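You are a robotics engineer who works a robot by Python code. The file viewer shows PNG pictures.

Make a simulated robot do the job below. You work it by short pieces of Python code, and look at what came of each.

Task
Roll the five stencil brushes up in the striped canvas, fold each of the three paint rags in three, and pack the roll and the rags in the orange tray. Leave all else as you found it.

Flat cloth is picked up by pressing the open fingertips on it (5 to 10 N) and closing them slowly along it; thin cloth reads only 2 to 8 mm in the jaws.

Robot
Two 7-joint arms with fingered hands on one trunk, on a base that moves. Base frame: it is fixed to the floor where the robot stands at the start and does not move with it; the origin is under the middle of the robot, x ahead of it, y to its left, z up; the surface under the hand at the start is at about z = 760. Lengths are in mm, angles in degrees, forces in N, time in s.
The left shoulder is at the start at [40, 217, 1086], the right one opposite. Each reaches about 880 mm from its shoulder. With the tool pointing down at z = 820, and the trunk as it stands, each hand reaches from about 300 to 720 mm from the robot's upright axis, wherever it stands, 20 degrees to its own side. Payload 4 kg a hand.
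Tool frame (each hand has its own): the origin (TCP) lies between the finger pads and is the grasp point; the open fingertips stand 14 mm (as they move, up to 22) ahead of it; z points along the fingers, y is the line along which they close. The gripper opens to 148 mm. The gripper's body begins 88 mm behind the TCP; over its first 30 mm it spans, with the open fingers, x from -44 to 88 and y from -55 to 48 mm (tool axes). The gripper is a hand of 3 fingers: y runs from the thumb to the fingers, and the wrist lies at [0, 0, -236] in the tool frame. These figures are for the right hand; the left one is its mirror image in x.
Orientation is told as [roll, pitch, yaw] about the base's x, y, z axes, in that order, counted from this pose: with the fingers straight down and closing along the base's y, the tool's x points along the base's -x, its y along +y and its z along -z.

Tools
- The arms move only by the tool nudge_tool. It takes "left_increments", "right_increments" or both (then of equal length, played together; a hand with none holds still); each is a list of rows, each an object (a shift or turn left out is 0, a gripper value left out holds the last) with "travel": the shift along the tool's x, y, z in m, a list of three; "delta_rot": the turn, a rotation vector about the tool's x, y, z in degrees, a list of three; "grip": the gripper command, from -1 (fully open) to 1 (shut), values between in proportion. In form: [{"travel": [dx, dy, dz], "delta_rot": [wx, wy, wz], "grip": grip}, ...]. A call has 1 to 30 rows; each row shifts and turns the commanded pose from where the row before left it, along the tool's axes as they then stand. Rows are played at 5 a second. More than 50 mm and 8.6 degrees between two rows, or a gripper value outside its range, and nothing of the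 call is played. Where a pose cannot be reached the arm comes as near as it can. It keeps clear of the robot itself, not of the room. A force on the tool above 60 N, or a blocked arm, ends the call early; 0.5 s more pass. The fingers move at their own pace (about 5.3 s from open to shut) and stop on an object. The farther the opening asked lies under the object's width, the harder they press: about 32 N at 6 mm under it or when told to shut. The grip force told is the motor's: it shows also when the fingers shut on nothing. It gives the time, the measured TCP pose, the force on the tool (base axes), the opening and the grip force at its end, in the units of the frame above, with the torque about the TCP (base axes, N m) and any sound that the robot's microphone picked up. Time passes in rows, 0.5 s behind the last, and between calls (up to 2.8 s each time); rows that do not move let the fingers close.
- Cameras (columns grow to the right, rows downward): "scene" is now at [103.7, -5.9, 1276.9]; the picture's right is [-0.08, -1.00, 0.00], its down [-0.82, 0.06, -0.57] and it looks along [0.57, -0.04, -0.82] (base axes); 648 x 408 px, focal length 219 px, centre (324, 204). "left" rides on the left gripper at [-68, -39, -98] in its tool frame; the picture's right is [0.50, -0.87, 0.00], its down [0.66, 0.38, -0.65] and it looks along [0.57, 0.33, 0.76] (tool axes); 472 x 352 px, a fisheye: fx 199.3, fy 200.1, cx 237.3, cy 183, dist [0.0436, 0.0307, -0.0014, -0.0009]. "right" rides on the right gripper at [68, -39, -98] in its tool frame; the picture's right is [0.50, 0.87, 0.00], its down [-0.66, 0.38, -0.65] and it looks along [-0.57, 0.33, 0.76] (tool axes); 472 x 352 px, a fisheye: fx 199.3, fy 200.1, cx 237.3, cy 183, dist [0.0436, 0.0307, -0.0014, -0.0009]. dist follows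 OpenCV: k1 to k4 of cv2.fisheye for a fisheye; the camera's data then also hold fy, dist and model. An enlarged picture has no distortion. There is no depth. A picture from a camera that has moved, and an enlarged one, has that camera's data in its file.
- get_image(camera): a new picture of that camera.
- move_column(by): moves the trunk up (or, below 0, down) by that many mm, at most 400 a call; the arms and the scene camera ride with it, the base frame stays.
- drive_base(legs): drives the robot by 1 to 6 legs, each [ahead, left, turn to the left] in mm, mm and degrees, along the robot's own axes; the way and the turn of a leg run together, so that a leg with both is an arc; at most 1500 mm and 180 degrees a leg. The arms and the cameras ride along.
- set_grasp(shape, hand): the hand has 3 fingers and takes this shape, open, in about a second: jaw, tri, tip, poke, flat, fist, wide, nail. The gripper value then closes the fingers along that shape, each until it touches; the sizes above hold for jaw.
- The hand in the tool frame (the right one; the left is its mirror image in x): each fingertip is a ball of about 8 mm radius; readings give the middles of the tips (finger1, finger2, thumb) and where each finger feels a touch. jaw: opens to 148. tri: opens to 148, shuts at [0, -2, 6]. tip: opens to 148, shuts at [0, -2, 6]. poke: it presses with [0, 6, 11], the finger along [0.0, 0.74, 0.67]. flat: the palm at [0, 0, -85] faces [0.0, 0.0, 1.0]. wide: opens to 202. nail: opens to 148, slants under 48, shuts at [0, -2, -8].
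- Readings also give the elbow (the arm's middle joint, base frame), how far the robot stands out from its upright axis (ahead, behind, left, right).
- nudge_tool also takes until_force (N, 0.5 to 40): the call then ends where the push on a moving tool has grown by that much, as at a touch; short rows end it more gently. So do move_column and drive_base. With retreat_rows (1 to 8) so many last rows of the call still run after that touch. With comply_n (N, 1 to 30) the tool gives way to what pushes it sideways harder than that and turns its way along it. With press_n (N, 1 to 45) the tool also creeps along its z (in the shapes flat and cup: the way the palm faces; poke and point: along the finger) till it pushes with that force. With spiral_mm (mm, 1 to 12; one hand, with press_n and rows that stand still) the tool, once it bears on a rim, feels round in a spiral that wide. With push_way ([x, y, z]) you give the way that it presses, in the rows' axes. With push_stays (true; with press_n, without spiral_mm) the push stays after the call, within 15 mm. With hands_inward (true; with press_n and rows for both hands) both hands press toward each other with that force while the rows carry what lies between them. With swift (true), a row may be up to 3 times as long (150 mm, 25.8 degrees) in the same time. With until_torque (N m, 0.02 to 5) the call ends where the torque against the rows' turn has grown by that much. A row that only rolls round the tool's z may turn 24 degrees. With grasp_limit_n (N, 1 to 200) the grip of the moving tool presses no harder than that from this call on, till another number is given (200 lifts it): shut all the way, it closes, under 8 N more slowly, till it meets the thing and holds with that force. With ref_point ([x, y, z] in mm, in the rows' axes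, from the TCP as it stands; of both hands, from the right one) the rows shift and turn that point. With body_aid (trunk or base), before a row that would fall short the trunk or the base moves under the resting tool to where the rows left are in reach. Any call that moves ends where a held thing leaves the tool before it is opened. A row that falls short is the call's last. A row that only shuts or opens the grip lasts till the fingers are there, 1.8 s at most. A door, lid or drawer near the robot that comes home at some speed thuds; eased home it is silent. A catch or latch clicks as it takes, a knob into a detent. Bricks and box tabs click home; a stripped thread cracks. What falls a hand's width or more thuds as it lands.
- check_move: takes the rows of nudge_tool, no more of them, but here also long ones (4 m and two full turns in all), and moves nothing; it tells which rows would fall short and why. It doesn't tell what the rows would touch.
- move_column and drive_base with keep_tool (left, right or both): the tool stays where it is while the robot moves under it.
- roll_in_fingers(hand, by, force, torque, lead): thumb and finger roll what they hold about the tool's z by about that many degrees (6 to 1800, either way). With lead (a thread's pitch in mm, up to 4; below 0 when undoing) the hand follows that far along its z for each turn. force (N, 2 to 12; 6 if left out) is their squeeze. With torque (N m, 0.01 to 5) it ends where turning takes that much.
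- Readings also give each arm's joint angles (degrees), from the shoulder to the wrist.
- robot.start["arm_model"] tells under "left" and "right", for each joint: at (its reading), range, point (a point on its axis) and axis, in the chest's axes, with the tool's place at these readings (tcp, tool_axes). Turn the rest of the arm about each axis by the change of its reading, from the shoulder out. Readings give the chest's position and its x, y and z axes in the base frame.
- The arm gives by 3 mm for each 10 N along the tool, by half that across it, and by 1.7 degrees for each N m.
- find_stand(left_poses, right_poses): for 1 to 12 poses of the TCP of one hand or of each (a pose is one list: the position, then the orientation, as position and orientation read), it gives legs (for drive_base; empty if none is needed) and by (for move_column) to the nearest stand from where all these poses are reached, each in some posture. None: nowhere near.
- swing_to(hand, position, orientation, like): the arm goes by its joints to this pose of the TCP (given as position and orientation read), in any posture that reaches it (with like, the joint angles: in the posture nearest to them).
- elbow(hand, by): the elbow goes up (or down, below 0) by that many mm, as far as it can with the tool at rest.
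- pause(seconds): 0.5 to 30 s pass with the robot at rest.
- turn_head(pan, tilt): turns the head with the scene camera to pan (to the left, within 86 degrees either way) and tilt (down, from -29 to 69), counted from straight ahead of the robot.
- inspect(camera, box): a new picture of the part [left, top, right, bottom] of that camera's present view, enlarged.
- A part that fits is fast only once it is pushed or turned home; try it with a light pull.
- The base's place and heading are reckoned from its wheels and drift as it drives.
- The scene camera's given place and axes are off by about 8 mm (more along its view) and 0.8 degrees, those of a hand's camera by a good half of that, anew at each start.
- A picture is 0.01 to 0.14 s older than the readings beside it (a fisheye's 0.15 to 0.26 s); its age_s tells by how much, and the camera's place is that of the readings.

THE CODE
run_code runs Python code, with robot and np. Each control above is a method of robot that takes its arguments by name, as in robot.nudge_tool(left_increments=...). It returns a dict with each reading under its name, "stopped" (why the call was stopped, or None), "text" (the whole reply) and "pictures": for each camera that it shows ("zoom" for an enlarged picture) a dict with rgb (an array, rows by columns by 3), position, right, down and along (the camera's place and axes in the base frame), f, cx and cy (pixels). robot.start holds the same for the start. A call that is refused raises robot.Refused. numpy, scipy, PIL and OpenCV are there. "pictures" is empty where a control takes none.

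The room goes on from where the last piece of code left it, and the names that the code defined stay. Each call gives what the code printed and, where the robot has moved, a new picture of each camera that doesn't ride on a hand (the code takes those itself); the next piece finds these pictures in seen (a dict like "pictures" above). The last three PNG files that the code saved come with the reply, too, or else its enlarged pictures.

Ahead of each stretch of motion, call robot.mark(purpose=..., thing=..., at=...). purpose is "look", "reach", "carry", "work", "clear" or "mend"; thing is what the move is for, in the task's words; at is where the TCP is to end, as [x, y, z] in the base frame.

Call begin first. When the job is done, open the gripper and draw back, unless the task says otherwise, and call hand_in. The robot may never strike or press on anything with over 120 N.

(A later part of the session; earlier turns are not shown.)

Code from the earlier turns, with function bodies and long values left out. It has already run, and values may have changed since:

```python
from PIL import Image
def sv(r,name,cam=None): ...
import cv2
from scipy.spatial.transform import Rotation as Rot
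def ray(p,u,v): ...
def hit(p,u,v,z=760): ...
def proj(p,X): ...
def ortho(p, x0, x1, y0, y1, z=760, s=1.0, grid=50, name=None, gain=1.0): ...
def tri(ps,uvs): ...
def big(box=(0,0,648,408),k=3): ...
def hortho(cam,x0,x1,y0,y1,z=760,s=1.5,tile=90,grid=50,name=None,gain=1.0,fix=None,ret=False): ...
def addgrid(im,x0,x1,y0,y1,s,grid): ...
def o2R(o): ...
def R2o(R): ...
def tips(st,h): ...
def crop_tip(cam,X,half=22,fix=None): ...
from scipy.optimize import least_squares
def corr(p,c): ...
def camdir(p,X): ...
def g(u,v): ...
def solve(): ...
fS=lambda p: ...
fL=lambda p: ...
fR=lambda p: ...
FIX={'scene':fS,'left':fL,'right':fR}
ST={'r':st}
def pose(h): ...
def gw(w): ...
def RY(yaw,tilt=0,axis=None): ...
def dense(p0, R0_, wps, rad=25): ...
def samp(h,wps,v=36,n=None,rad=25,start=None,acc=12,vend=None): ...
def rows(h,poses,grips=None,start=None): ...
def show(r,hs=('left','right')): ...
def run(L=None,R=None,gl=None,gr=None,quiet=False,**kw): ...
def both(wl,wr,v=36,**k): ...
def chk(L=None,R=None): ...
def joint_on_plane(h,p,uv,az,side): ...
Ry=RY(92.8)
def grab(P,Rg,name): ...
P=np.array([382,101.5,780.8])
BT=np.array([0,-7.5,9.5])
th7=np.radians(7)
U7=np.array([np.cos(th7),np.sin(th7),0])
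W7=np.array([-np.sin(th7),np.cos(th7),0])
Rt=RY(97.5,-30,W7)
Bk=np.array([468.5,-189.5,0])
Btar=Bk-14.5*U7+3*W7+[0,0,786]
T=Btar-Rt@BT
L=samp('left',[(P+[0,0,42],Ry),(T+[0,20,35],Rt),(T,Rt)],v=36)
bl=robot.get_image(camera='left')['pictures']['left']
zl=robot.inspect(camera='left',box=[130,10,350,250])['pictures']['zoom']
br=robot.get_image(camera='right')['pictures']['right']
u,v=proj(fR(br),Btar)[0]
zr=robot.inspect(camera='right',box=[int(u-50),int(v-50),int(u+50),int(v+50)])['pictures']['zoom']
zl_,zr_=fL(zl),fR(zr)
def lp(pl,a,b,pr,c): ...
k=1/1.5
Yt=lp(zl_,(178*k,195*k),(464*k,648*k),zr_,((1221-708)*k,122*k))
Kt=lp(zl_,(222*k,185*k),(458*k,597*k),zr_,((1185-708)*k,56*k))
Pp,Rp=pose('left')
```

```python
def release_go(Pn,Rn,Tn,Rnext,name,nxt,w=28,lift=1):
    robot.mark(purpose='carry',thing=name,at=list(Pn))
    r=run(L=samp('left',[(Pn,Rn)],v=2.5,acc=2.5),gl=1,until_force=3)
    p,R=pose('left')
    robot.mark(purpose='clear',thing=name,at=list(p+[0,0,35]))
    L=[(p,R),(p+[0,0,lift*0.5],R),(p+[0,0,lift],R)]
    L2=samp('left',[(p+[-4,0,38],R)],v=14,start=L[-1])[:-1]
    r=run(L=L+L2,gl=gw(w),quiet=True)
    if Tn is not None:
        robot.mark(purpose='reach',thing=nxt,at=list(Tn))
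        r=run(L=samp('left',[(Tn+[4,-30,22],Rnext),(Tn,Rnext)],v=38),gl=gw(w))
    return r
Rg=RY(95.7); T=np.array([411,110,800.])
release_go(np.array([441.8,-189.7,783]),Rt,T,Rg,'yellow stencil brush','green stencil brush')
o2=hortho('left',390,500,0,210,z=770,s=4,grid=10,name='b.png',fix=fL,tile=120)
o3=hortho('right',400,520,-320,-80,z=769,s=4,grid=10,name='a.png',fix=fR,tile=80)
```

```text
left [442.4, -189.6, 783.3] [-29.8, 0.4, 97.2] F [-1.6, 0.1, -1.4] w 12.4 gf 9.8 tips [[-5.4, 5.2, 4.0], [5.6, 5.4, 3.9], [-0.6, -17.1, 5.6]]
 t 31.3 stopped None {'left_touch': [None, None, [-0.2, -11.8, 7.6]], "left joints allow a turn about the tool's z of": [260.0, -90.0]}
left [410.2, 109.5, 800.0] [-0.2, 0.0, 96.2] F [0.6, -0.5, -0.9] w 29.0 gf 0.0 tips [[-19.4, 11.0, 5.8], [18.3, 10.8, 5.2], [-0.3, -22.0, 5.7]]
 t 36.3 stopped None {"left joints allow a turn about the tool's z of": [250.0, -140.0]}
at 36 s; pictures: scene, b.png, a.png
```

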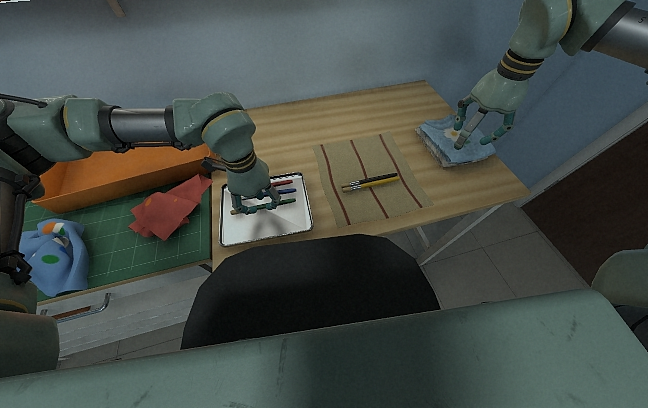

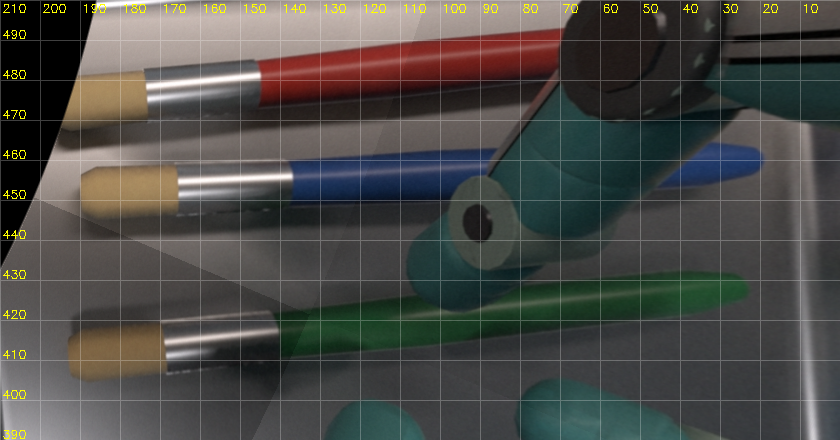

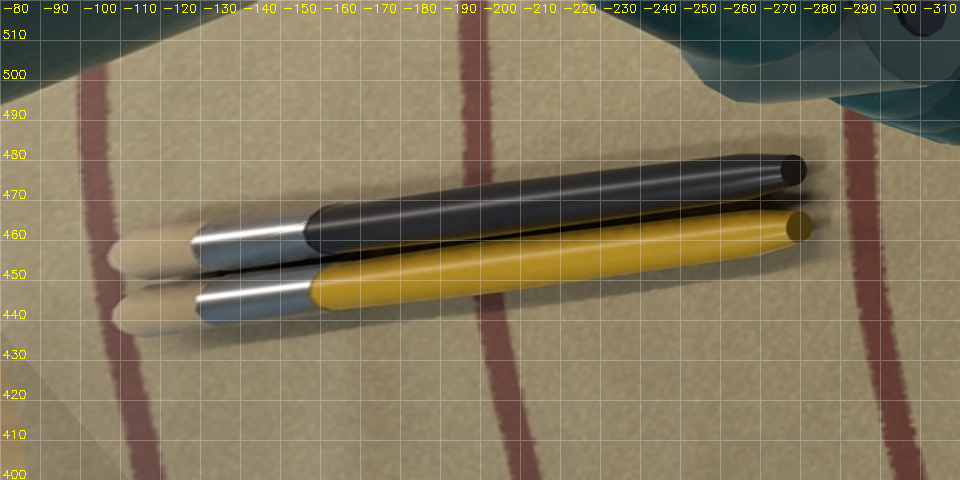

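```python
P=np.array([412.3,110.5,780.8])
r=grab(P,Rg,'green stencil brush')
def hover(P,Rg,Btar,Rt,name):
    T=Btar-Rt@BT
    robot.mark(purpose='carry',thing=name,at=list(T))
    r=run(L=samp('left',[(P+[0,0,42],Rg),(T+[0,20,35],Rt),(T,Rt)],v=36),gl=1)
    global zl,zr
    zl=robot.inspect(camera='left',box=[130,10,350,250])['pictures']['zoom']
    br=robot.get_image(camera='right')['pictures']['right']
    u,v=proj(fR(br),Btar)[0]
    zr=robot.inspect(camera='right',box=[int(u-50),int(v-50),int(u+50),int(v+50)])['pictures']['zoom']
    a=np.ascontiguousarray(zl['rgb']).copy();b=np.ascontiguousarray(zr['rgb']).copy()
    p,R=pose('left'); E=[p+R@(BT+[x,0,0]) for x in (-82,89)]
    for im,z in ((a,fL(zl)),(b,fR(zr))):
        for q in proj(z,E): cv2.circle(im,(int(q[0]),int(q[1])),2,(255,0,255),-1)
    Image.fromarray(cv2.resize(np.hstack([a,b]),None,fx=1.5,fy=1.5,interpolation=cv2.INTER_CUBIC)).save('b.png')
    return T
BT=np.array([0,-7.1,9.3])
if r and r['left_gripper_force']>5:
    Bc0=np.array([467,-189.5,0]); Rt=RY(97.3,-30,W7)
    T=hover(P,Rg,Bc0-28*U7+[0,0,785],Rt,'green stencil brush')
```

```text
left [412.3, 110.3, 780.4] [0.0, 0.3, 95.7] F [0.0, 0.0, 1.5] w 15.6 gf 10.1 tips [[-6.2, 4.8, 4.3], [6.8, 6.3, 4.1], [-0.5, -18.0, 6.2]]
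 t 39.5 stopped None {'left_mean force': [-0.22, 0.29, 1.54], 'left_touch': [[-3.3, 0.8, 4.5], [4.9, 2.6, 4.2], [0.6, -13.5, 7.1]], 'right_mean force': [-0.49, -0.26, -0.98], "left joints allow a turn about the tool's z of": [250.0, -140.0]}
left [426.8, -194.2, 788.8] [-29.8, 0.1, 97.1] F [-1.8, 0.9, -1.3] w 14.4 gf 8.9 tips [[-6.2, 4.8, 4.3], [6.8, 4.7, 3.7], [-0.3, -17.5, 5.1]]
 t 42.8 stopped None {'left_touch': [None, None, [-0.3, -11.5, 8.3]], "left joints allow a turn about the tool's z of": [260.0, -90.0]}
at 43 s; pictures: scene, b.png
```

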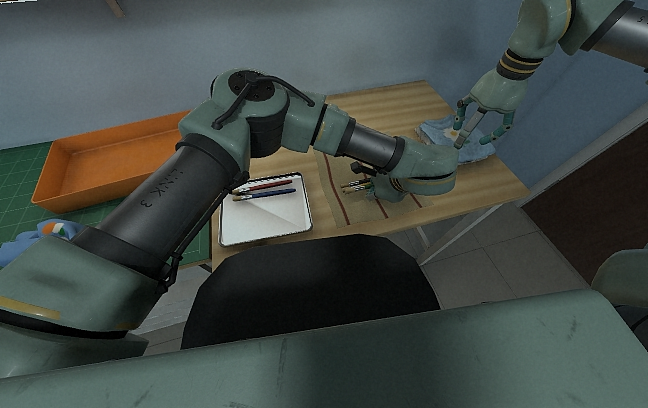

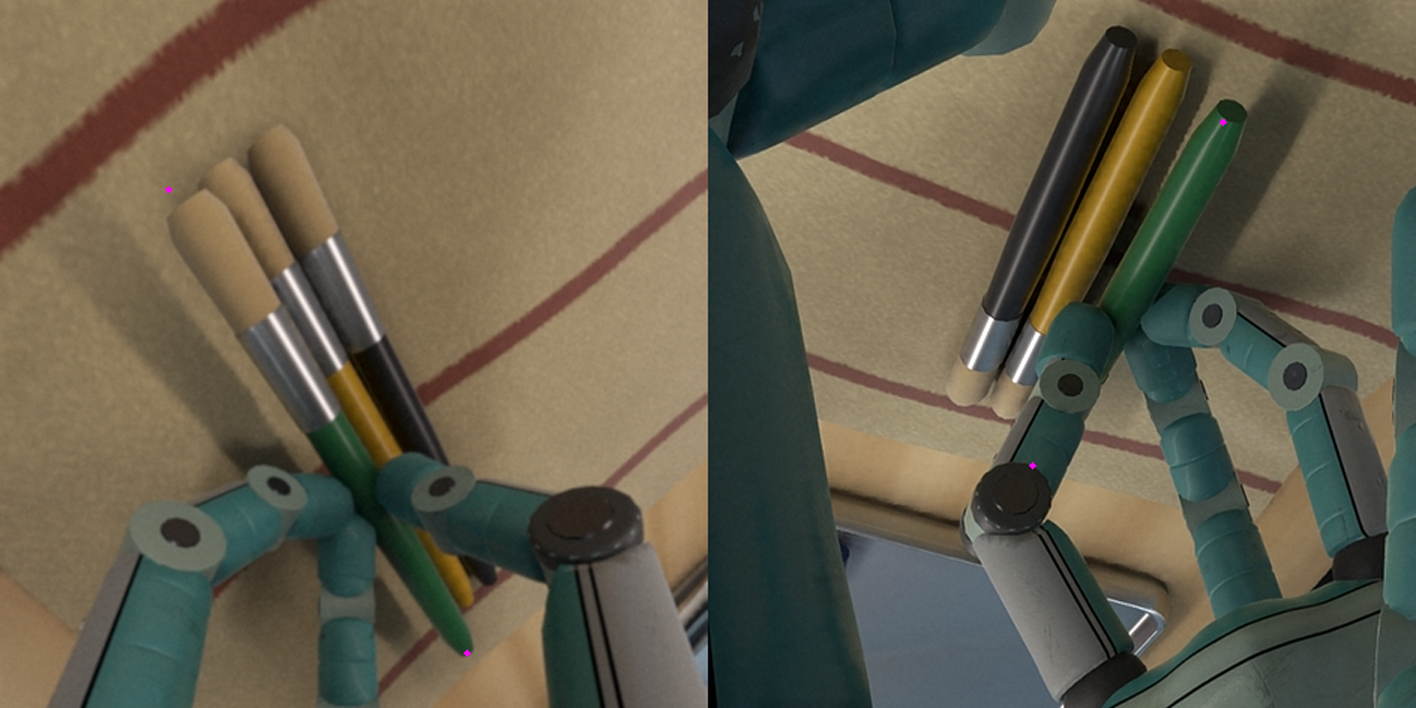

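```python
Rg=RY(92.7); T=np.array([446.5,107,800.])
release_go(np.array([428.3,-190.5,783]),RY(97.7,-30,W7),T,Rg,'green stencil brush','blue stencil brush')
o2=hortho('left',420,520,0,210,z=770,s=4,grid=10,name='b.png',fix=fL,tile=120)
o3=hortho('right',400,520,-320,-80,z=769,s=4,grid=10,name='a.png',fix=fR,tile=80)
```

```text
left [428.5, -190.5, 782.8] [-30.2, 0.2, 97.6] F [-1.2, -0.2, -1.3] w 14.4 gf 9.1 tips [[-6.2, 4.8, 4.3], [6.8, 4.7, 3.7], [-0.3, -17.5, 5.1]]
 t 43.9 stopped None {'left_touch': [None, None, [0.5, -11.9, 8.3]], "left joints allow a turn about the tool's z of": [260.0, -90.0]}
left [446.7, 107.2, 799.5] [0.3, 0.3, 92.5] F [0.4, -1.3, 0.0] w 26.4 gf 0.0 tips [[-19.2, 11.4, 5.6], [18.8, 10.3, 5.4], [-0.1, -22.4, 5.7]]
 t 49.1 stopped None {"left joints allow a turn about the tool's z of": [230.0, -150.0]}
at 49 s; pictures: scene, b.png, a.png
```

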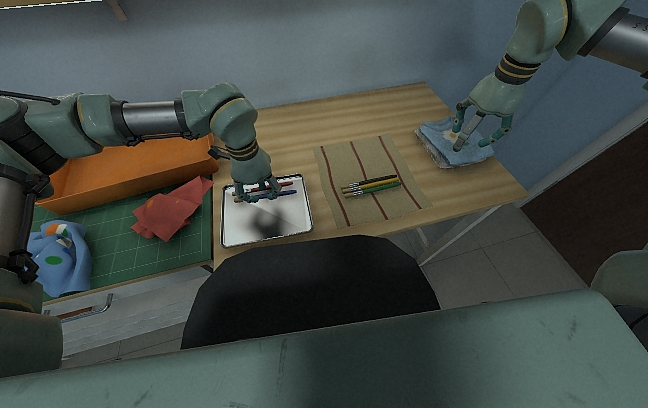

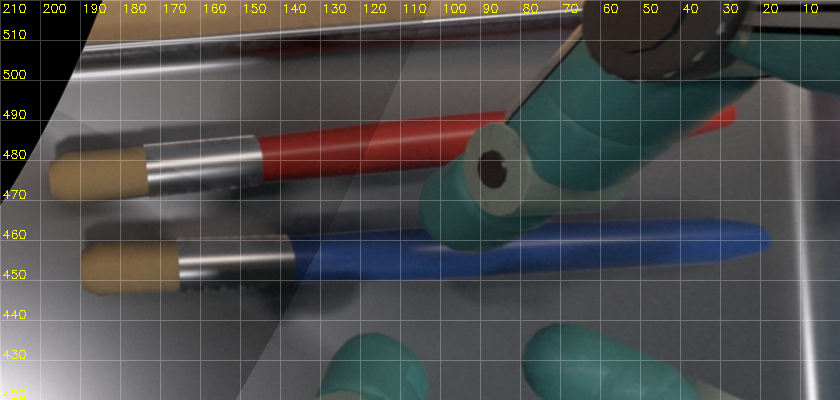

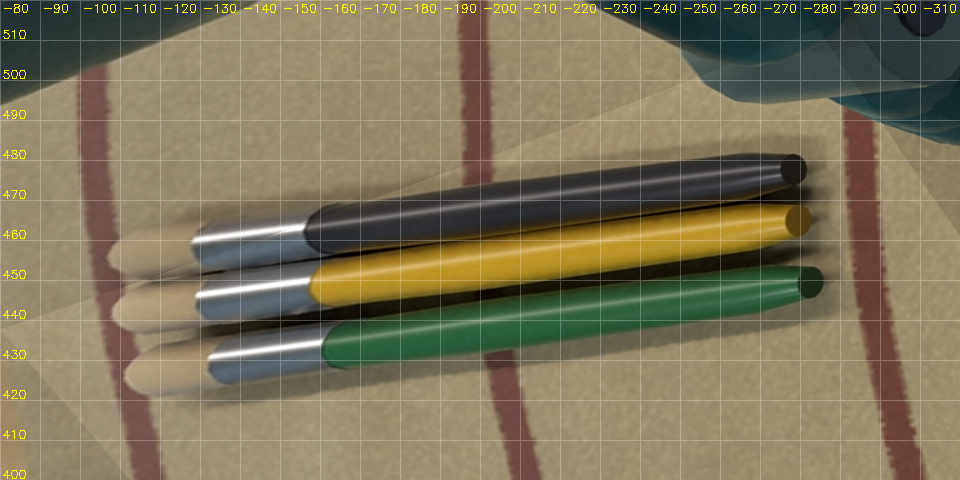

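```python
P=np.array([446.7,108,780.8])
r=grab(P,Rg,'blue stencil brush')
if r and r['left_gripper_force']>5:
    Rv=RY(97.3)
    T=hover(P,Rg,np.array([460.2,-189.5,788]),Rv,'blue stencil brush')
```

```text
left [446.6, 107.8, 781.2] [-0.2, -0.2, 92.8] F [-0.1, -0.7, 0.8] w 16.0 gf 10.3 tips [[-6.2, 5.7, 3.0], [6.7, 7.4, 2.4], [0.4, -16.3, 5.0]]
 t 52.3 stopped None {'left_mean force': [-0.05, -0.48, 0.6], 'left_touch': [[-2.2, 2.5, 7.0], None, [0.0, -10.9, 7.2]], 'right_mean force': [-0.73, -0.32, -0.65], "left joints allow a turn about the tool's z of": [230.0, -150.0]}
left [453.1, -190.7, 797.8] [0.3, 0.3, 97.1] F [0.5, -0.2, -0.1] w 15.6 gf 9.7 tips [[-6.2, 5.7, 3.0], [6.8, 5.7, 3.4], [0.4, -16.3, 5.0]]
 t 55.6 stopped None {'left_touch': [None, None, [-0.5, -11.2, 6.8]], "left joints allow a turn about the tool's z of": [230.0, -130.0]}
at 56 s; pictures: scene, b.png
```

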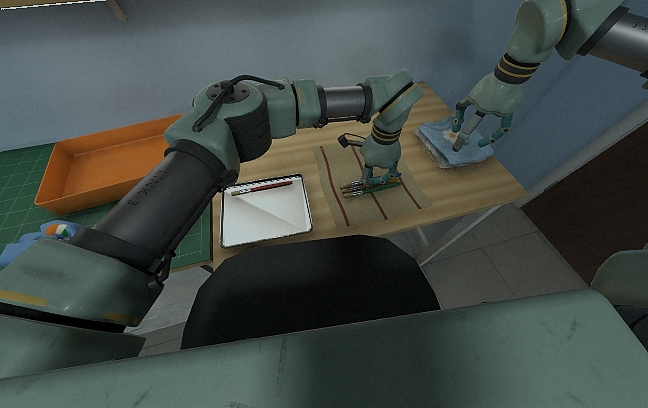

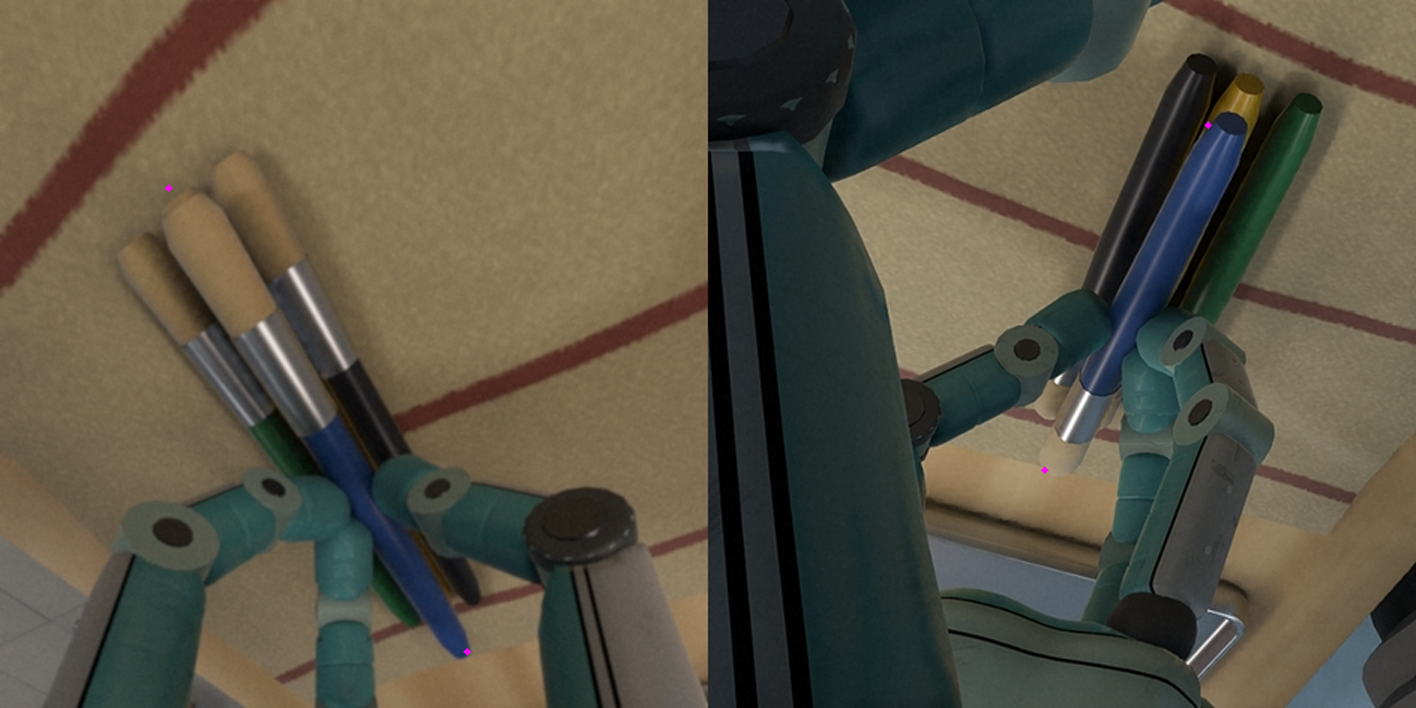

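```python
def axis2(la,lb,ra,rb):
    a,b=fL(zl),fR(zr); f=lambda q,o=0:((q[0]-o)/1.5,q[1]/1.5)
    return lp(a,f(la),f(lb),b,f(ra,708)).round(1),lp(a,f(la),f(lb),b,f(rb,708)).round(1)
print('blue',axis2((185,203),(459,650),(1229,124),(1073,425)))
print('black',axis2((235,162),(468,596),(1201,63),(1062,372)))
print('green',axis2((132,242),(410,618),(1307,103),(1205,300)))
```

```text
blue (array([ 464.9, -271.8,  778. ]), array([ 446.5, -110.2,  770.4]))
black (array([ 476.1, -268.8,  757.8]), array([451.9, -82.9, 733.8]))
green (array([ 446.7, -273.7,  758.7]), array([ 433.1, -178.1,  755.6]))
at 56 s; pictures: none, as the robot has not moved
```

```python
a,b=fL(zl),fR(zr); f=lambda q,o=0:((q[0]-o)/1.5,q[1]/1.5)
print(tri([a,b],[f((460,651)),f((1229,124),708)]), tri([a,b],[f((470,599)),f((1201,63),708)]))
print(tri([a,b],[f((322,428)),f((1101,381),708)]))
for zz in (785,788): print(hit(a,*f((185,203)),zz).round(1),hit(a,*f((460,651)),zz).round(1),hit(b,*f((1229,124),708),zz).round(1))
print(hit(a,*f((235,162)),769).round(1),hit(b,*f((1201,63),708),769).round(1),hit(b,*f((1246,84),708),769).round(1))
```

```text
(array([ 467.47146277, -279.72644037,  786.6203329 ]), [array([-1.1,  0.5]), array([-1.8, -1.1])]) (array([ 477.63524941, -274.95142978,  765.09509754]), [array([-0.6,  0.3]), array([-1.1, -0.6])])
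(array([ 454.91026397, -165.2082034 ,  787.95735611]), [array([-3.9,  2.1]), array([-3.4, -2.1])])
[ 450.7 -111.4  785. ] [ 468.  -281.9  785. ] [ 466.4 -278.2  785. ]
[ 451.6 -111.5  788. ] [ 468.4 -277.5  788. ] [ 467.  -280.9  788. ]
[ 460.5 -108.7  769. ] [ 477.8 -278.2  769. ] [ 465.4 -278.7  769. ]
at 56 s; pictures: none, as the robot has not moved
```

```python
Rg=RY(95.7); T=np.array([476,116,800.])
release_go(np.array([454.5,-189.5,792]),RY(98.2),T,Rg,'blue stencil brush','red stencil brush')
o2=hortho('left',440,530,0,210,z=770,s=4,grid=10,name='b.png',fix=fL,tile=120)
o3=hortho('right',400,520,-320,-80,z=780,s=4,grid=10,name='a.png',fix=fR,tile=80)
```

```text
left [454.7, -189.5, 792.3] [-0.3, -0.3, 98.2] F [-0.2, -0.6, 0.2] w 15.6 gf 10.1 tips [[-6.2, 5.7, 3.0], [6.8, 5.7, 3.4], [0.4, -16.3, 5.0]]
 t 56.9 stopped None {'left_touch': [None, None, [0.4, -11.1, 6.9]], "left joints allow a turn about the tool's z of": [230.0, -130.0]}
left [475.6, 115.8, 799.8] [0.2, 0.0, 95.9] F [-0.1, -0.8, -0.5] w 26.8 gf 0.1 tips [[-19.8, 10.9, 6.3], [19.7, 10.7, 5.0], [-0.4, -22.2, 5.5]]
 t 62.0 stopped None {"left joints allow a turn about the tool's z of": [230.0, -150.0]}
at 62 s; pictures: scene, b.png, a.png
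```

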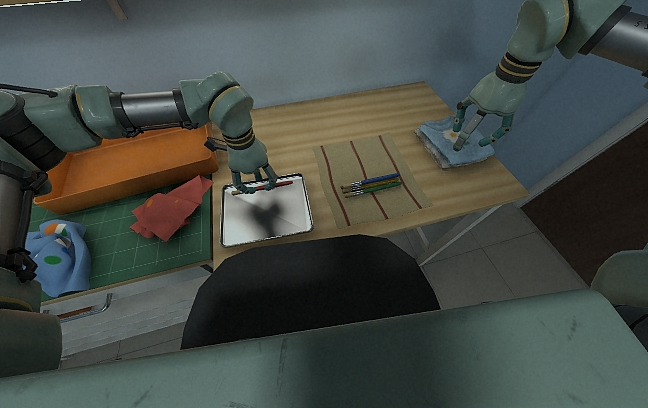

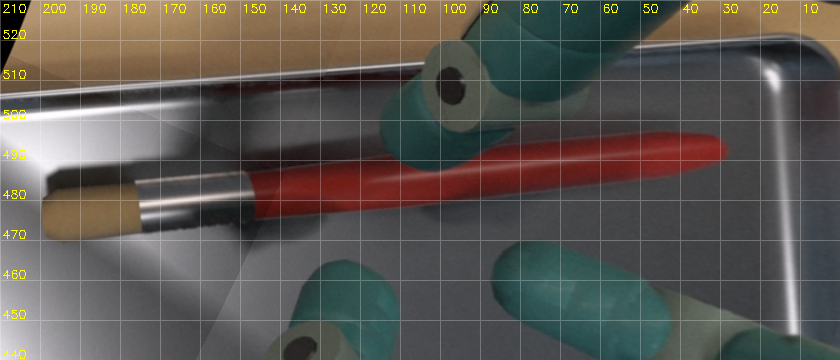

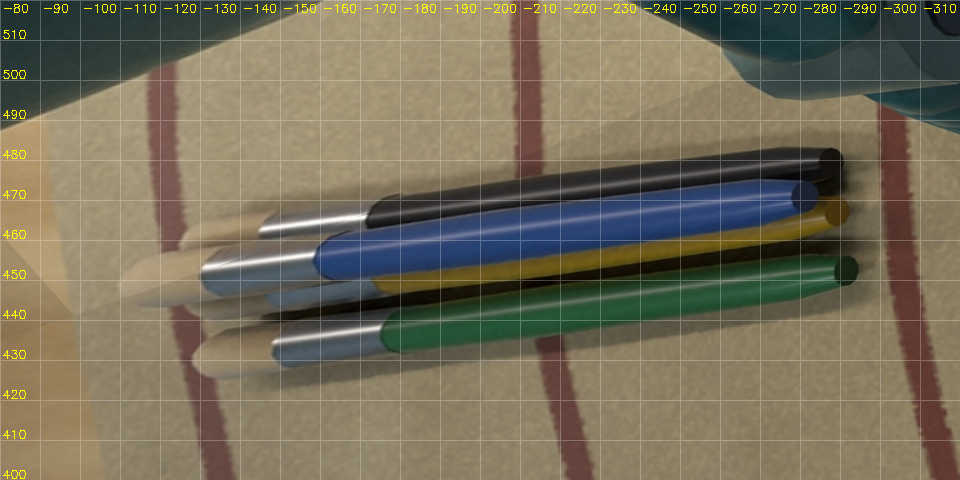

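```python
P=np.array([474.8,116.5,780.8])
r=grab(P,Rg,'red stencil brush')
BT=np.array([0,-6.3,9.5])
if r and r['left_gripper_force']>5:
    Rt=RY(97.7,-30,W7)
    T=hover(P,Rg,np.array([446.0,-189.5,795]),Rt,'red stencil brush')
```

```text
left [474.8, 117.0, 781.0] [-0.3, 0.0, 95.4] F [-0.1, 0.3, 1.9] w 13.2 gf 9.4 tips [[-4.5, 6.0, 4.6], [6.6, 5.3, 2.6], [-0.1, -17.6, 6.1]]
 t 65.4 stopped None {'left_mean force': [-0.46, -0.3, 1.97], 'left_touch': [None, None, [-0.1, -12.3, 6.7]], 'right_mean force': [-0.92, -0.34, -0.56], "left joints allow a turn about the tool's z of": [230.0, -150.0]}
left [436.4, -191.8, 800.9] [-29.7, 0.6, 97.8] F [-1.4, 0.0, -1.2] w 12.8 gf 10.1 tips [[-4.7, 4.9, 4.6], [6.6, 5.3, 2.6], [-0.1, -17.6, 6.1]]
 t 68.6 stopped None {'left_touch': [None, None, [0.5, -12.3, 7.1]], "left joints allow a turn about the tool's z of": [260.0, -90.0]}
at 69 s; pictures: scene, b.png
```

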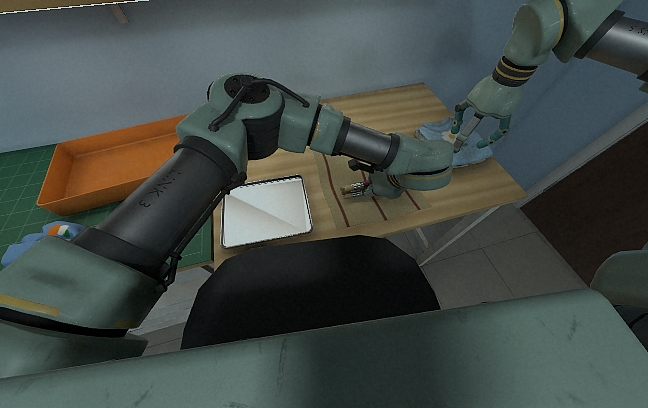

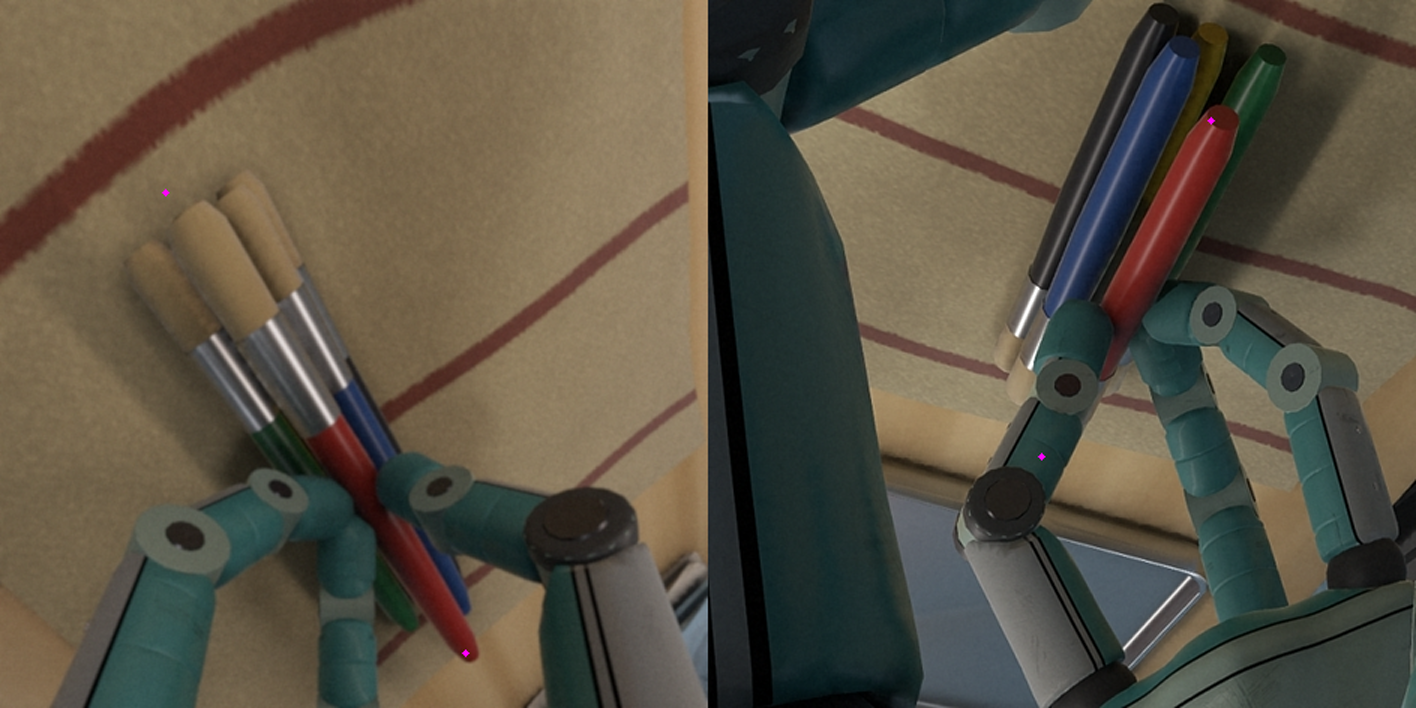

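```python
release_go(np.array([436.4,-190,793.5]),RY(98.3,-30,W7),None,None,'red stencil brush',None,w=36)
show(ST['r'],['left'])
br=robot.get_image(camera='right')['pictures']['right']
u,v=proj(fR(br),[453,-192,775])[0]
sv(robot.inspect(camera='right',box=[int(u-50),int(v-50),int(u+50),int(v+50)]),'a.png')
AM=robot.start['arm_model']
def fk(h,q):
    m=AM[h]; R=np.eye(3); t=np.zeros(3); pts=[]
    for i in range(7):
        a=np.array(m['axis'][i]);a=a/np.linalg.norm(a);p=np.array(m['point'][i]); pts.append(R@p+t)
        Ri=Rot.from_rotvec(a*np.radians(q[i]-m['at'][i])).as_matrix()
        t=R@(p-Ri@p)+t; R=R@Ri
    return R@np.array(m['tcp'])+t,R@np.array(m['tool_axes']).T,np.array(pts)
s=ST['r']; p,R,pts=fk('left',s['left_joint angles']); CA=np.array(s['chest axes']).T
print(CA@p+s['chest position'],R2o(CA@R),s['left_joint angles'])
```

```text
left [436.3, -189.9, 792.9] [-29.7, 0.7, 97.8] F [-1.6, -0.5, -1.5] w 12.8 gf 10.4 tips [[-4.7, 4.9, 4.6], [6.6, 5.3, 2.6], [-0.1, -17.6, 6.1]]
 t 70.1 stopped None {'left_touch': [None, None, [0.4, -12.2, 6.5]], "left joints allow a turn about the tool's z of": [270.0, -90.0]}
left [432.5, -189.5, 825.1] [-29.7, 0.7, 97.8] F [-1.3, -0.3, -2.0] w 35.8 gf 0.1 tips [[-22.4, 13.3, 6.2], [22.6, 13.7, 6.3], [0.1, -25.9, 6.2]]
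 t 72.4 stopped None {"left joints allow a turn about the tool's z of": [270.0, -90.0]}
[ 428.88588417 -189.46980593  827.93195042] [-29.94168764   0.75641452  97.77892771] [92.3, -19.9, -103.3, 90.0, -149.7, 109.3, 85.6]
at 72 s; pictures: scene, a.png
```

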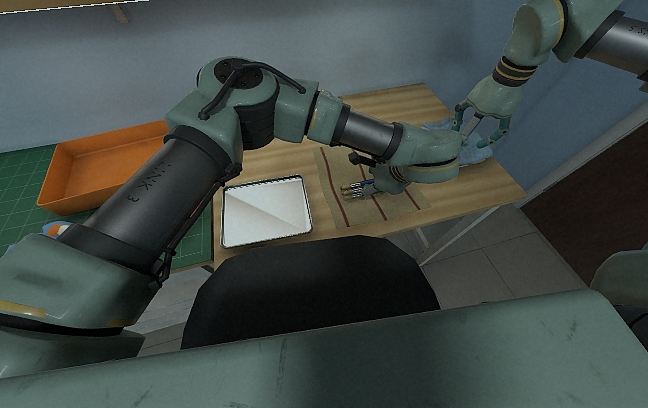

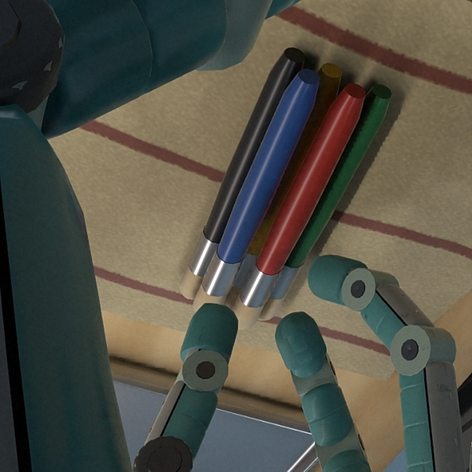

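```python
def ik(h,p,R,q0,it=60):
    rg=np.array(AM[h]['range']); lo,hi=rg[:,0]+3,rg[:,1]-3
    q0=np.clip(np.array(q0,float),lo+1e-3,hi-1e-3)
    def res(q):
        pp,RR,_=fk(h,q)
        return np.r_[pp-p,Rot.from_matrix(RR@R.T).as_rotvec(degrees=True)*4,(q-q0)*0.02]
    s=least_squares(res,q0,bounds=(lo,hi),max_nfev=it)
    return s.x,np.linalg.norm(s.fun[:3]),np.linalg.norm(s.fun[3:6])/4
Yv=np.array([0,1.,0]);Xv=np.array([1.,0,0])
qL=[71.9,30.9,-76.2,132.2,-145.9,129.9,57.3]; qR=[106.1,65.1,-102.4,98.9,-119.3,110.8,-8.9]
for x in (420,500,580,660):
  for y in (0,70):
    out=[]
    for sg in (-1,1):
        q=qL
        for t in range(0,91,15):
            q,e1,e2=ik('left',np.array([x,y,785-1085.]),RY(90,sg*t,Yv),q)
            if e1>2 or e2>1.5: break
            ok=sg*t; qq=q
        out.append((ok,qq.round().astype(int).tolist()))
    print(x,y,out)
```

```text
420 0 [(-45, [114, -20, -144, 130, -161, 85, 143]), (45, [76, 1, -90, 51, -120, 142, -1])]
420 70 [(-30, [98, 17, -122, 133, -161, 95, 97]), (60, [80, -1, -120, 33, -110, 161, -38])]
500 0 [(-45, [109, -7, -140, 117, -161, 80, 124]), (30, [80, -4, -88, 37, -128, 135, -7])]
500 70 [(-30, [86, 24, -105, 118, -161, 98, 71]), (30, [80, 8, -89, 50, -126, 134, -5])]
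580 0 [(-45, [98, 4, -128, 102, -161, 79, 99]), (15, [82, -15, -81, 12, -138, 122, -15])]
580 70 [(-45, [108, 6, -144, 109, -161, 65, 117]), (15, [81, 3, -84, 38, -134, 123, -7])]
660 0 [(15, [81, 3, -84, 38, -134, 123, -7]), (15, [81, 3, -84, 38, -134, 123, -7])]
660 70 [(-45, [90, 18, -116, 90, -161, 71, 78]), (0, [82, -6, -75, 18, -140, 105, -10])]
at 72 s; pictures: none, as the robot has not moved
```

```python
robot.mark(purpose='reach',thing='striped canvas',at=[432,-190,825])
r=robot.drive_base(legs=[[-15,-250,6.8]],keep_tool='both'); ST['r']=r; show(r); print(r['robot x, y, heading'],r['chest position'],r['left_joint angles'],r['right_joint angles'])
Bc=big((230,90,420,260),4); ortho(fS(Bc),300,700,-400,0,z=761,s=2.2,grid=20,name='a.png',gain=1.5);
```

```text
left [431.7, -181.8, 825.4] [-29.9, 0.5, 98.5] F [-1.2, -0.5, -2.2] w 35.8 gf 0.0 tips [[-22.4, 13.3, 6.2], [22.6, 13.7, 6.3], [0.1, -25.9, 6.2]]
right [469.5, -402.6, 901.3] [-0.2, 0.2, 96.3] F [-0.4, -0.4, -0.2] w 62.2 gf 0.1 tips [[33.2, 20.1, 6.1], [-33.0, 19.2, 6.2], [0.1, -38.9, 6.6]]
 t 77.9 stopped None 
[0.5, -245.9, 7.1] [4.2, -245.7, 1091.8] [95.6, 11.3, -108.9, 127.0, -156.6, 105.7, 88.8] [98.6, 46.2, -92.5, 114.8, -119.5, 110.7, 33.3]
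at 78 s; pictures: scene, a.png
```

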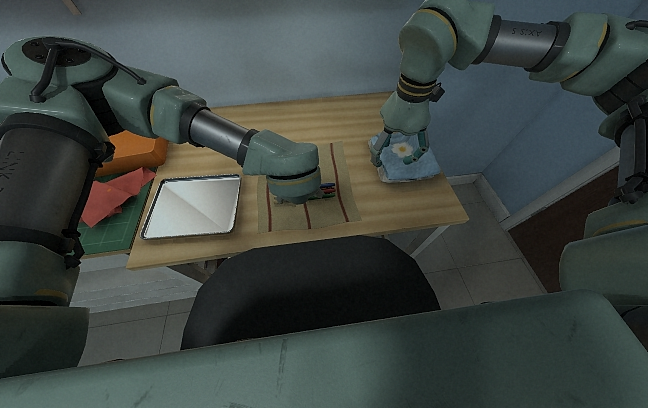

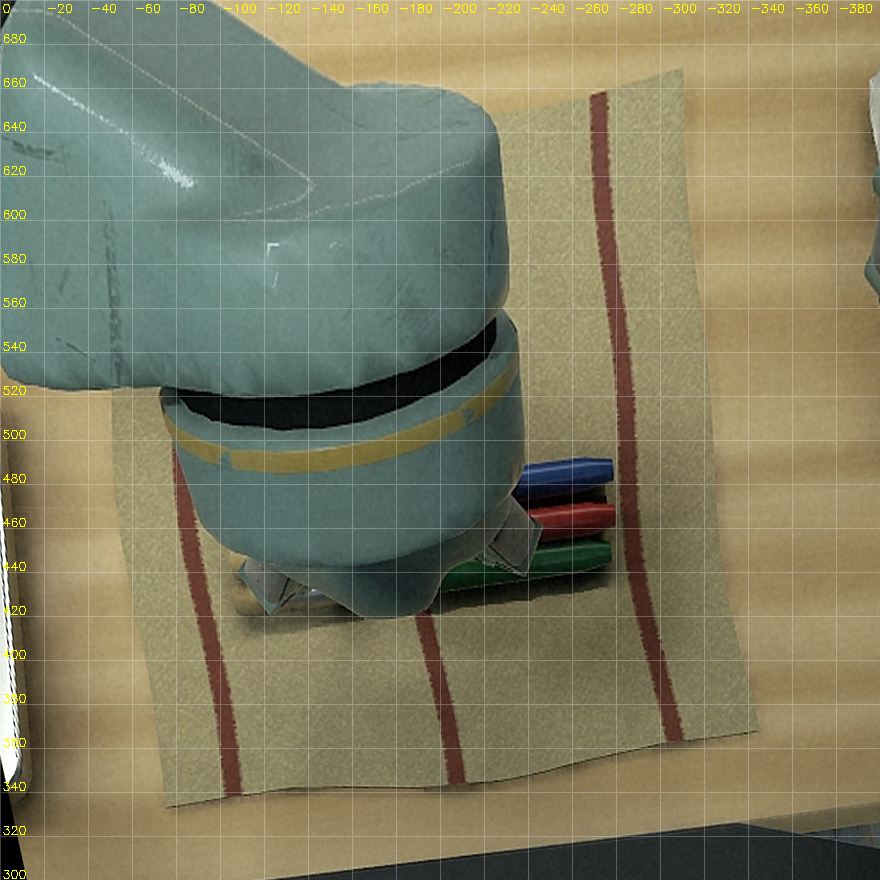

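```python
def look(cam,X,half=50,name=None,up=1):
    b=robot.get_image(camera=cam)['pictures'][cam]
    u,v=proj(FIX[cam](b),X)[0]; H,W=b['rgb'].shape[:2]
    hx=half*(1.588 if cam=='scene' else 1)
    z=robot.inspect(camera=cam,box=[int(max(0,u-hx)),int(max(0,v-half)),int(min(W,u+hx)),int(min(H,v+half))])['pictures']['zoom']
    if name: Image.fromarray(cv2.resize(z['rgb'],None,fx=up,fy=up,interpolation=cv2.INTER_CUBIC)).save(name)
    return FIX[cam](z)
z=look('right',[453,-192,775],50,'a.png')
z=look('left',[453,-192,775],110,'b.png')
```

```text
at 78 s; pictures: a.png, b.png
```

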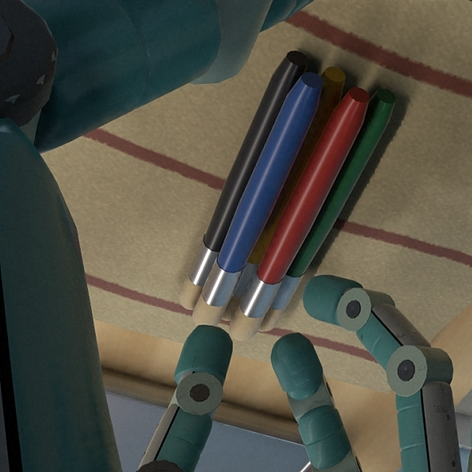

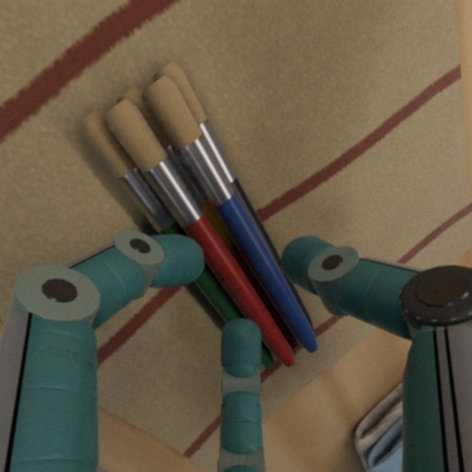

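```python
EL=np.array([341.5,-131,0]); ER=np.array([359.5,-285,0])
PL=EL+24*U7; PR=ER+24*U7; Rv=RY(97)
L,R=both([(PL+[10,0,815],Rv),(PL+[0,0,790],Rv)],[(PR+[15,-20,830],Rv),(PR+[0,0,790],Rv)],v=30)
print(len(L))
ext_l=[(PL+[0,0,776],Rv),(PL+17*U7-13*W7+[0,0,776],Rv),(PL+80*U7-13*W7+[0,0,830],Rv),(PL+105*U7-13*W7+[0,0,800],RY(97,35,W7))]
ext_r=[(PR+[0,0,776],Rv),(PR+17*U7+13*W7+[0,0,776],Rv),(PR+80*U7+13*W7+[0,0,830],Rv),(PR+105*U7+13*W7+[0,0,800],RY(97,35,W7))]
t=chk(L=L+ext_l,R=R+ext_r)
```

```text
9
every row is in reach
left fingertips at the last pose, as now bent (base frame): [[454.0, -109.0, 802.0], [460.0, -153.0, 802.0], [489.0, -126.0, 780.0]]
right fingertips at the last pose, as now bent (base frame): [[471.0, -292.0, 806.0], [463.0, -227.0, 806.0], [515.0, -253.0, 772.0]]
at 78 s; pictures: scene
```

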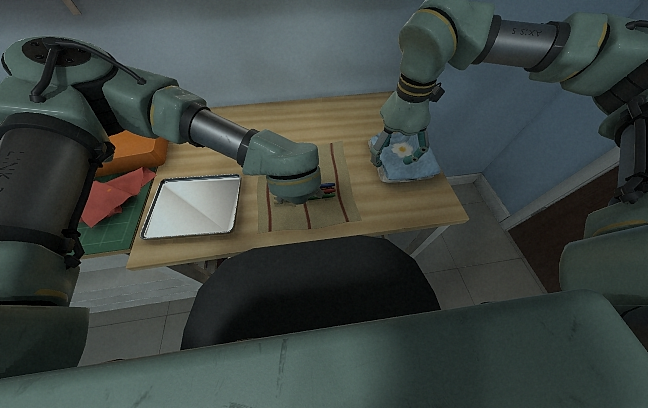

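```python
robot.mark(purpose='reach',thing='striped canvas near edge',at=list(PL+[0,0,790]))
r=run(L=L,R=R,gl=gw(40),gr=gw(40))
def mark_tips(im,x0,x1,y0,y1,s):
    for h in ('left','right'):
        for X in tips(ST['r'],h):
            cv2.circle(im,(int((y1-X[1])*s),int((x1-X[0])*s)),int(8*s),(255,0,255),1)
    return im
def hview(cam,x0,x1,y0,y1,z=761,s=3,grid=20,tile=120):
    o=hortho(cam,x0,x1,y0,y1,z=z,s=s,grid=0,fix=FIX[cam],tile=tile)
    return mark_tips(addgrid(o,x0,x1,y0,y1,s,grid),x0,x1,y0,y1,s)
Image.fromarray(np.hstack([hview('left',310,450,-210,-50),hview('right',310,450,-370,-210)])).save('a.png')
```

```text
left [365.4, -128.3, 790.2] [-0.1, -0.1, 97.2] F [-0.4, -0.6, 0.2] w 39.6 gf 0.0 tips [[-24.6, 14.1, 6.5], [23.7, 14.0, 6.1], [0.0, -27.7, 6.5]]
right [383.8, -282.4, 790.0] [-0.2, 0.2, 96.8] F [-0.3, -0.3, 0.0] w 42.0 gf 0.1 tips [[24.4, 14.3, 5.1], [-24.1, 14.7, 4.9], [0.1, -27.9, 5.9]]
 t 80.9 stopped None {"left joints allow a turn about the tool's z of": [250.0, -130.0], "right joints allow a turn about the tool's z of": [140.0, -250.0]}
at 81 s; pictures: scene, a.png
```

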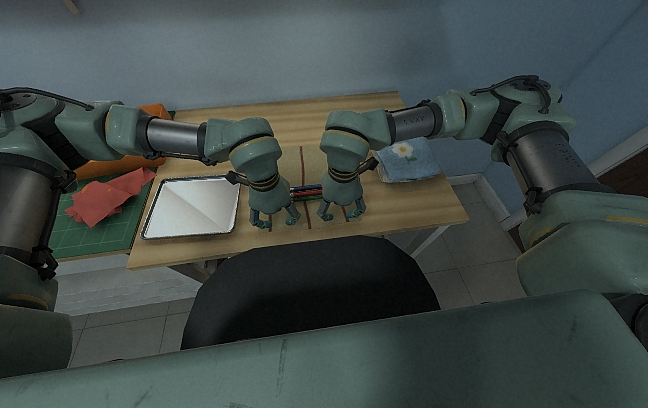

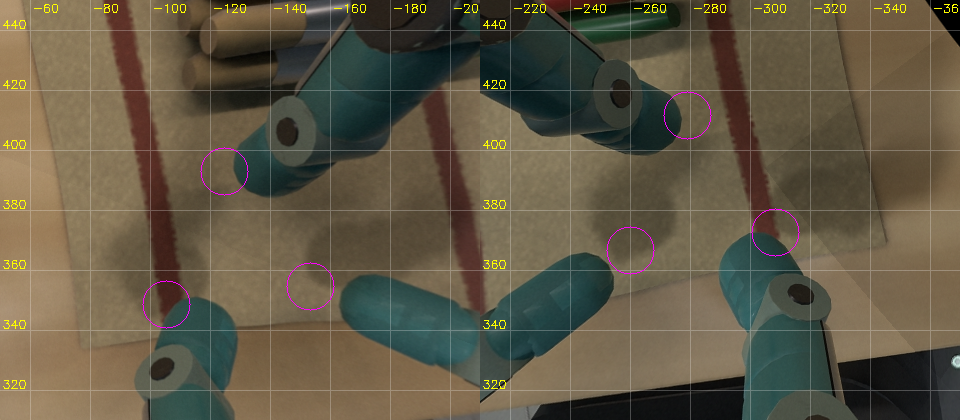

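```python
pl=np.array([365.4,-129,0]); pr=np.array([383.5,-282.5,0])
robot.mark(purpose='reach',thing='striped canvas near edge',at=[382,-140,777])
L,R=both([(pl+[0,0,778.5],Rv)],[(pr+[0,0,778.5],Rv)],v=4,acc=2)
r=run(L=L,R=R,until_force=5,quiet=True); print(r['stopped'])
pl,_=pose('left');pr,_=pose('right')
fr=[0,0,0]+list(np.linspace(0,1,9)[1:])+[1,1,1,1]
gs=[gw(40)]*2+[gw(40-4.5*i) for i in range(1,9)]+[1]*5
L=[(pl+f*(15*U7-12*W7),Rv) for f in fr]; R=[(pr+f*(15*U7+12*W7),Rv) for f in fr]
r=run(L=L,R=R,gl=gs,gr=gs,press_n=7,grasp_limit_n=25)
a=look('left',pose('left')[0]-[0,0,10],90); b=look('right',pose('right')[0]-[0,0,10],90)
Image.fromarray(np.hstack([a['rgb'],b['rgb']])).save('a.png')
look('scene',[420,-200,770],45,'b.png');
```

```text
None
left [365.5, -129.3, 772.8] [0.1, 0.4, 97.1] F [-0.9, -1.2, 3.3] w 19.8 gf 9.1 tips [[-7.6, 5.0, 2.2], [8.6, 4.1, 0.4], [-0.9, -10.4, 1.9]]
right [383.3, -282.0, 774.2] [0.4, 0.1, 97.2] F [-0.4, -1.0, 6.6] w 32.8 gf 0.1 tips [[19.4, 11.1, 4.6], [-19.1, 10.6, 4.6], [0.0, -23.6, 4.2]]
 t 84.0 stopped stopped in row 3 (right hand): the held thing left the tool; the commanded pose is now the measured one {"left joints allow a turn about the tool's z of": [260.0, -130.0], "right joints allow a turn about the tool's z of": [130.0, -260.0], 'stopped in row 3 (right hand)': 'the held thing left the tool; the commanded pose is now the measured one'}
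at 84 s; pictures: scene, a.png, b.png
```

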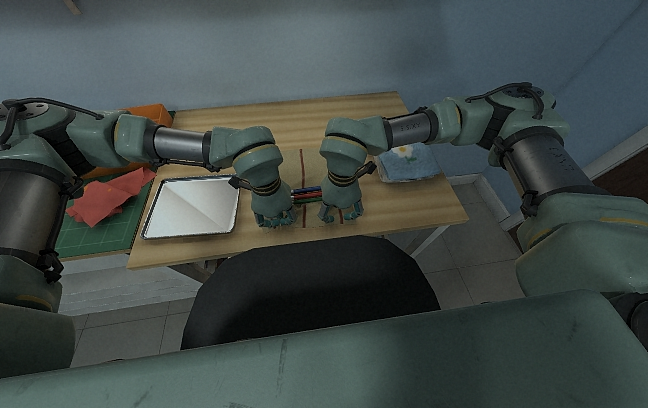

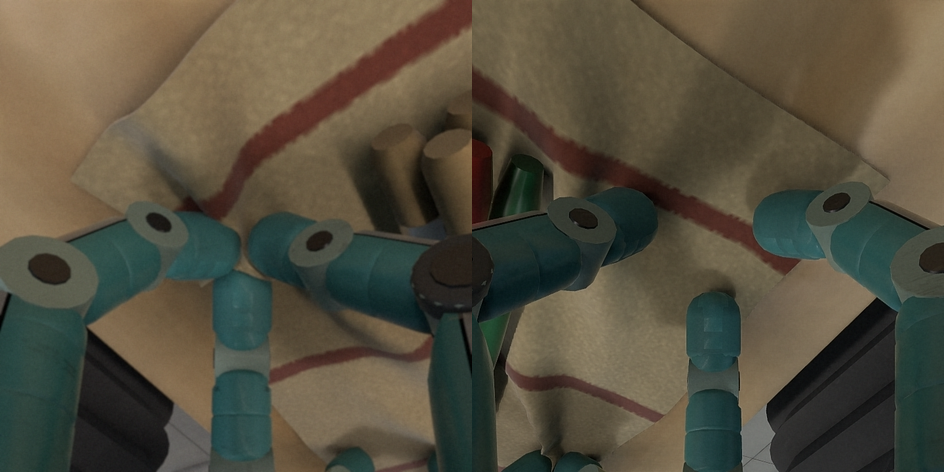

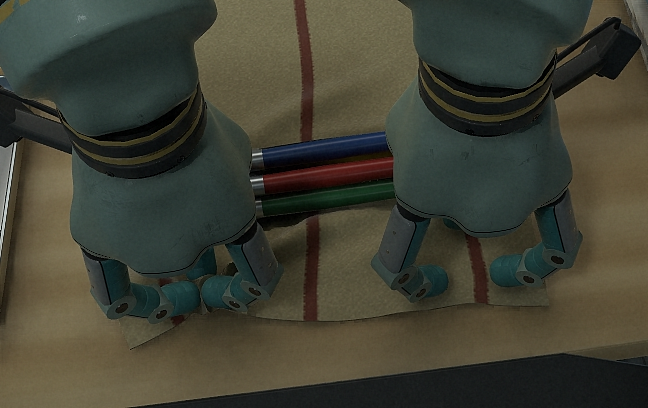

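```python
print(ST['r']['text'])
a=look('left',pose('left')[0]-[0,0,8],35); b=look('right',pose('left')[0]-[0,0,8],30)
Image.fromarray(np.hstack([a['rgb'],cv2.resize(b['rgb'],(472,472))])).save('a.png')
look('scene',pose('left')[0]-[0,0,8],18,'b.png');
```

```text
time_s: 84.0
left_position: [365.5, -129.3, 772.8]
left_orientation: [0.1, 0.4, 97.1]
left_contact_force: [-0.9, -1.2, 3.3]
left_wrist_torque: [0.2, -0.04, 0.01]
left_width: 19.8
left_gripper_force: 9.1
left_shape: jaw
left_fingertips: [[-7.6, 5.0, 2.2], [8.6, 4.1, 0.4], [-0.9, -10.4, 1.9]]
left_joint angles: [86.1, 25.3, -102.0, 121.8, -129.5, 95.8, 68.8]
left_elbow: [335.0, 145.0, 1063.0]
right_position: [383.3, -282.0, 774.2]
right_orientation: [0.4, 0.1, 97.2]
right_contact_force: [-0.4, -1.0, 6.6]
right_wrist_torque: [0.1, -0.04, -0.02]
right_width: 32.8
right_gripper_force: 0.1
right_shape: jaw
right_fingertips: [[19.4, 11.1, 4.6], [-19.1, 10.6, 4.6], [0.0, -23.6, 4.2]]
right_joint angles: [80.9, 28.0, -95.4, 122.8, -134.7, 104.4, 62.6]
right_elbow: [413.0, -558.0, 1036.0]
left joints allow a turn about the tool's z of: [260.0, -130.0]
right joints allow a turn about the tool's z of: [130.0, -260.0]
trunk travel left (down, up): [-262.0, 243.0]
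robot x, y, heading: [0.5, -245.8, 7.1]
stands out: [460.0, 280.0, 410.0, 420.0]
chest position: [3.5, -245.0, 1091.9]
chest axes: [[0.9924, 0.1233, -0.0038], [-0.1233, 0.9924, 0.0], [0.0038, 0.0004, 1.0]]
head pan, tilt: [-7.9, 58.1]
stopped in row 3 (right hand): the held thing left the tool; the commanded pose is now the measured one
at 84 s; pictures: a.png, b.png
```

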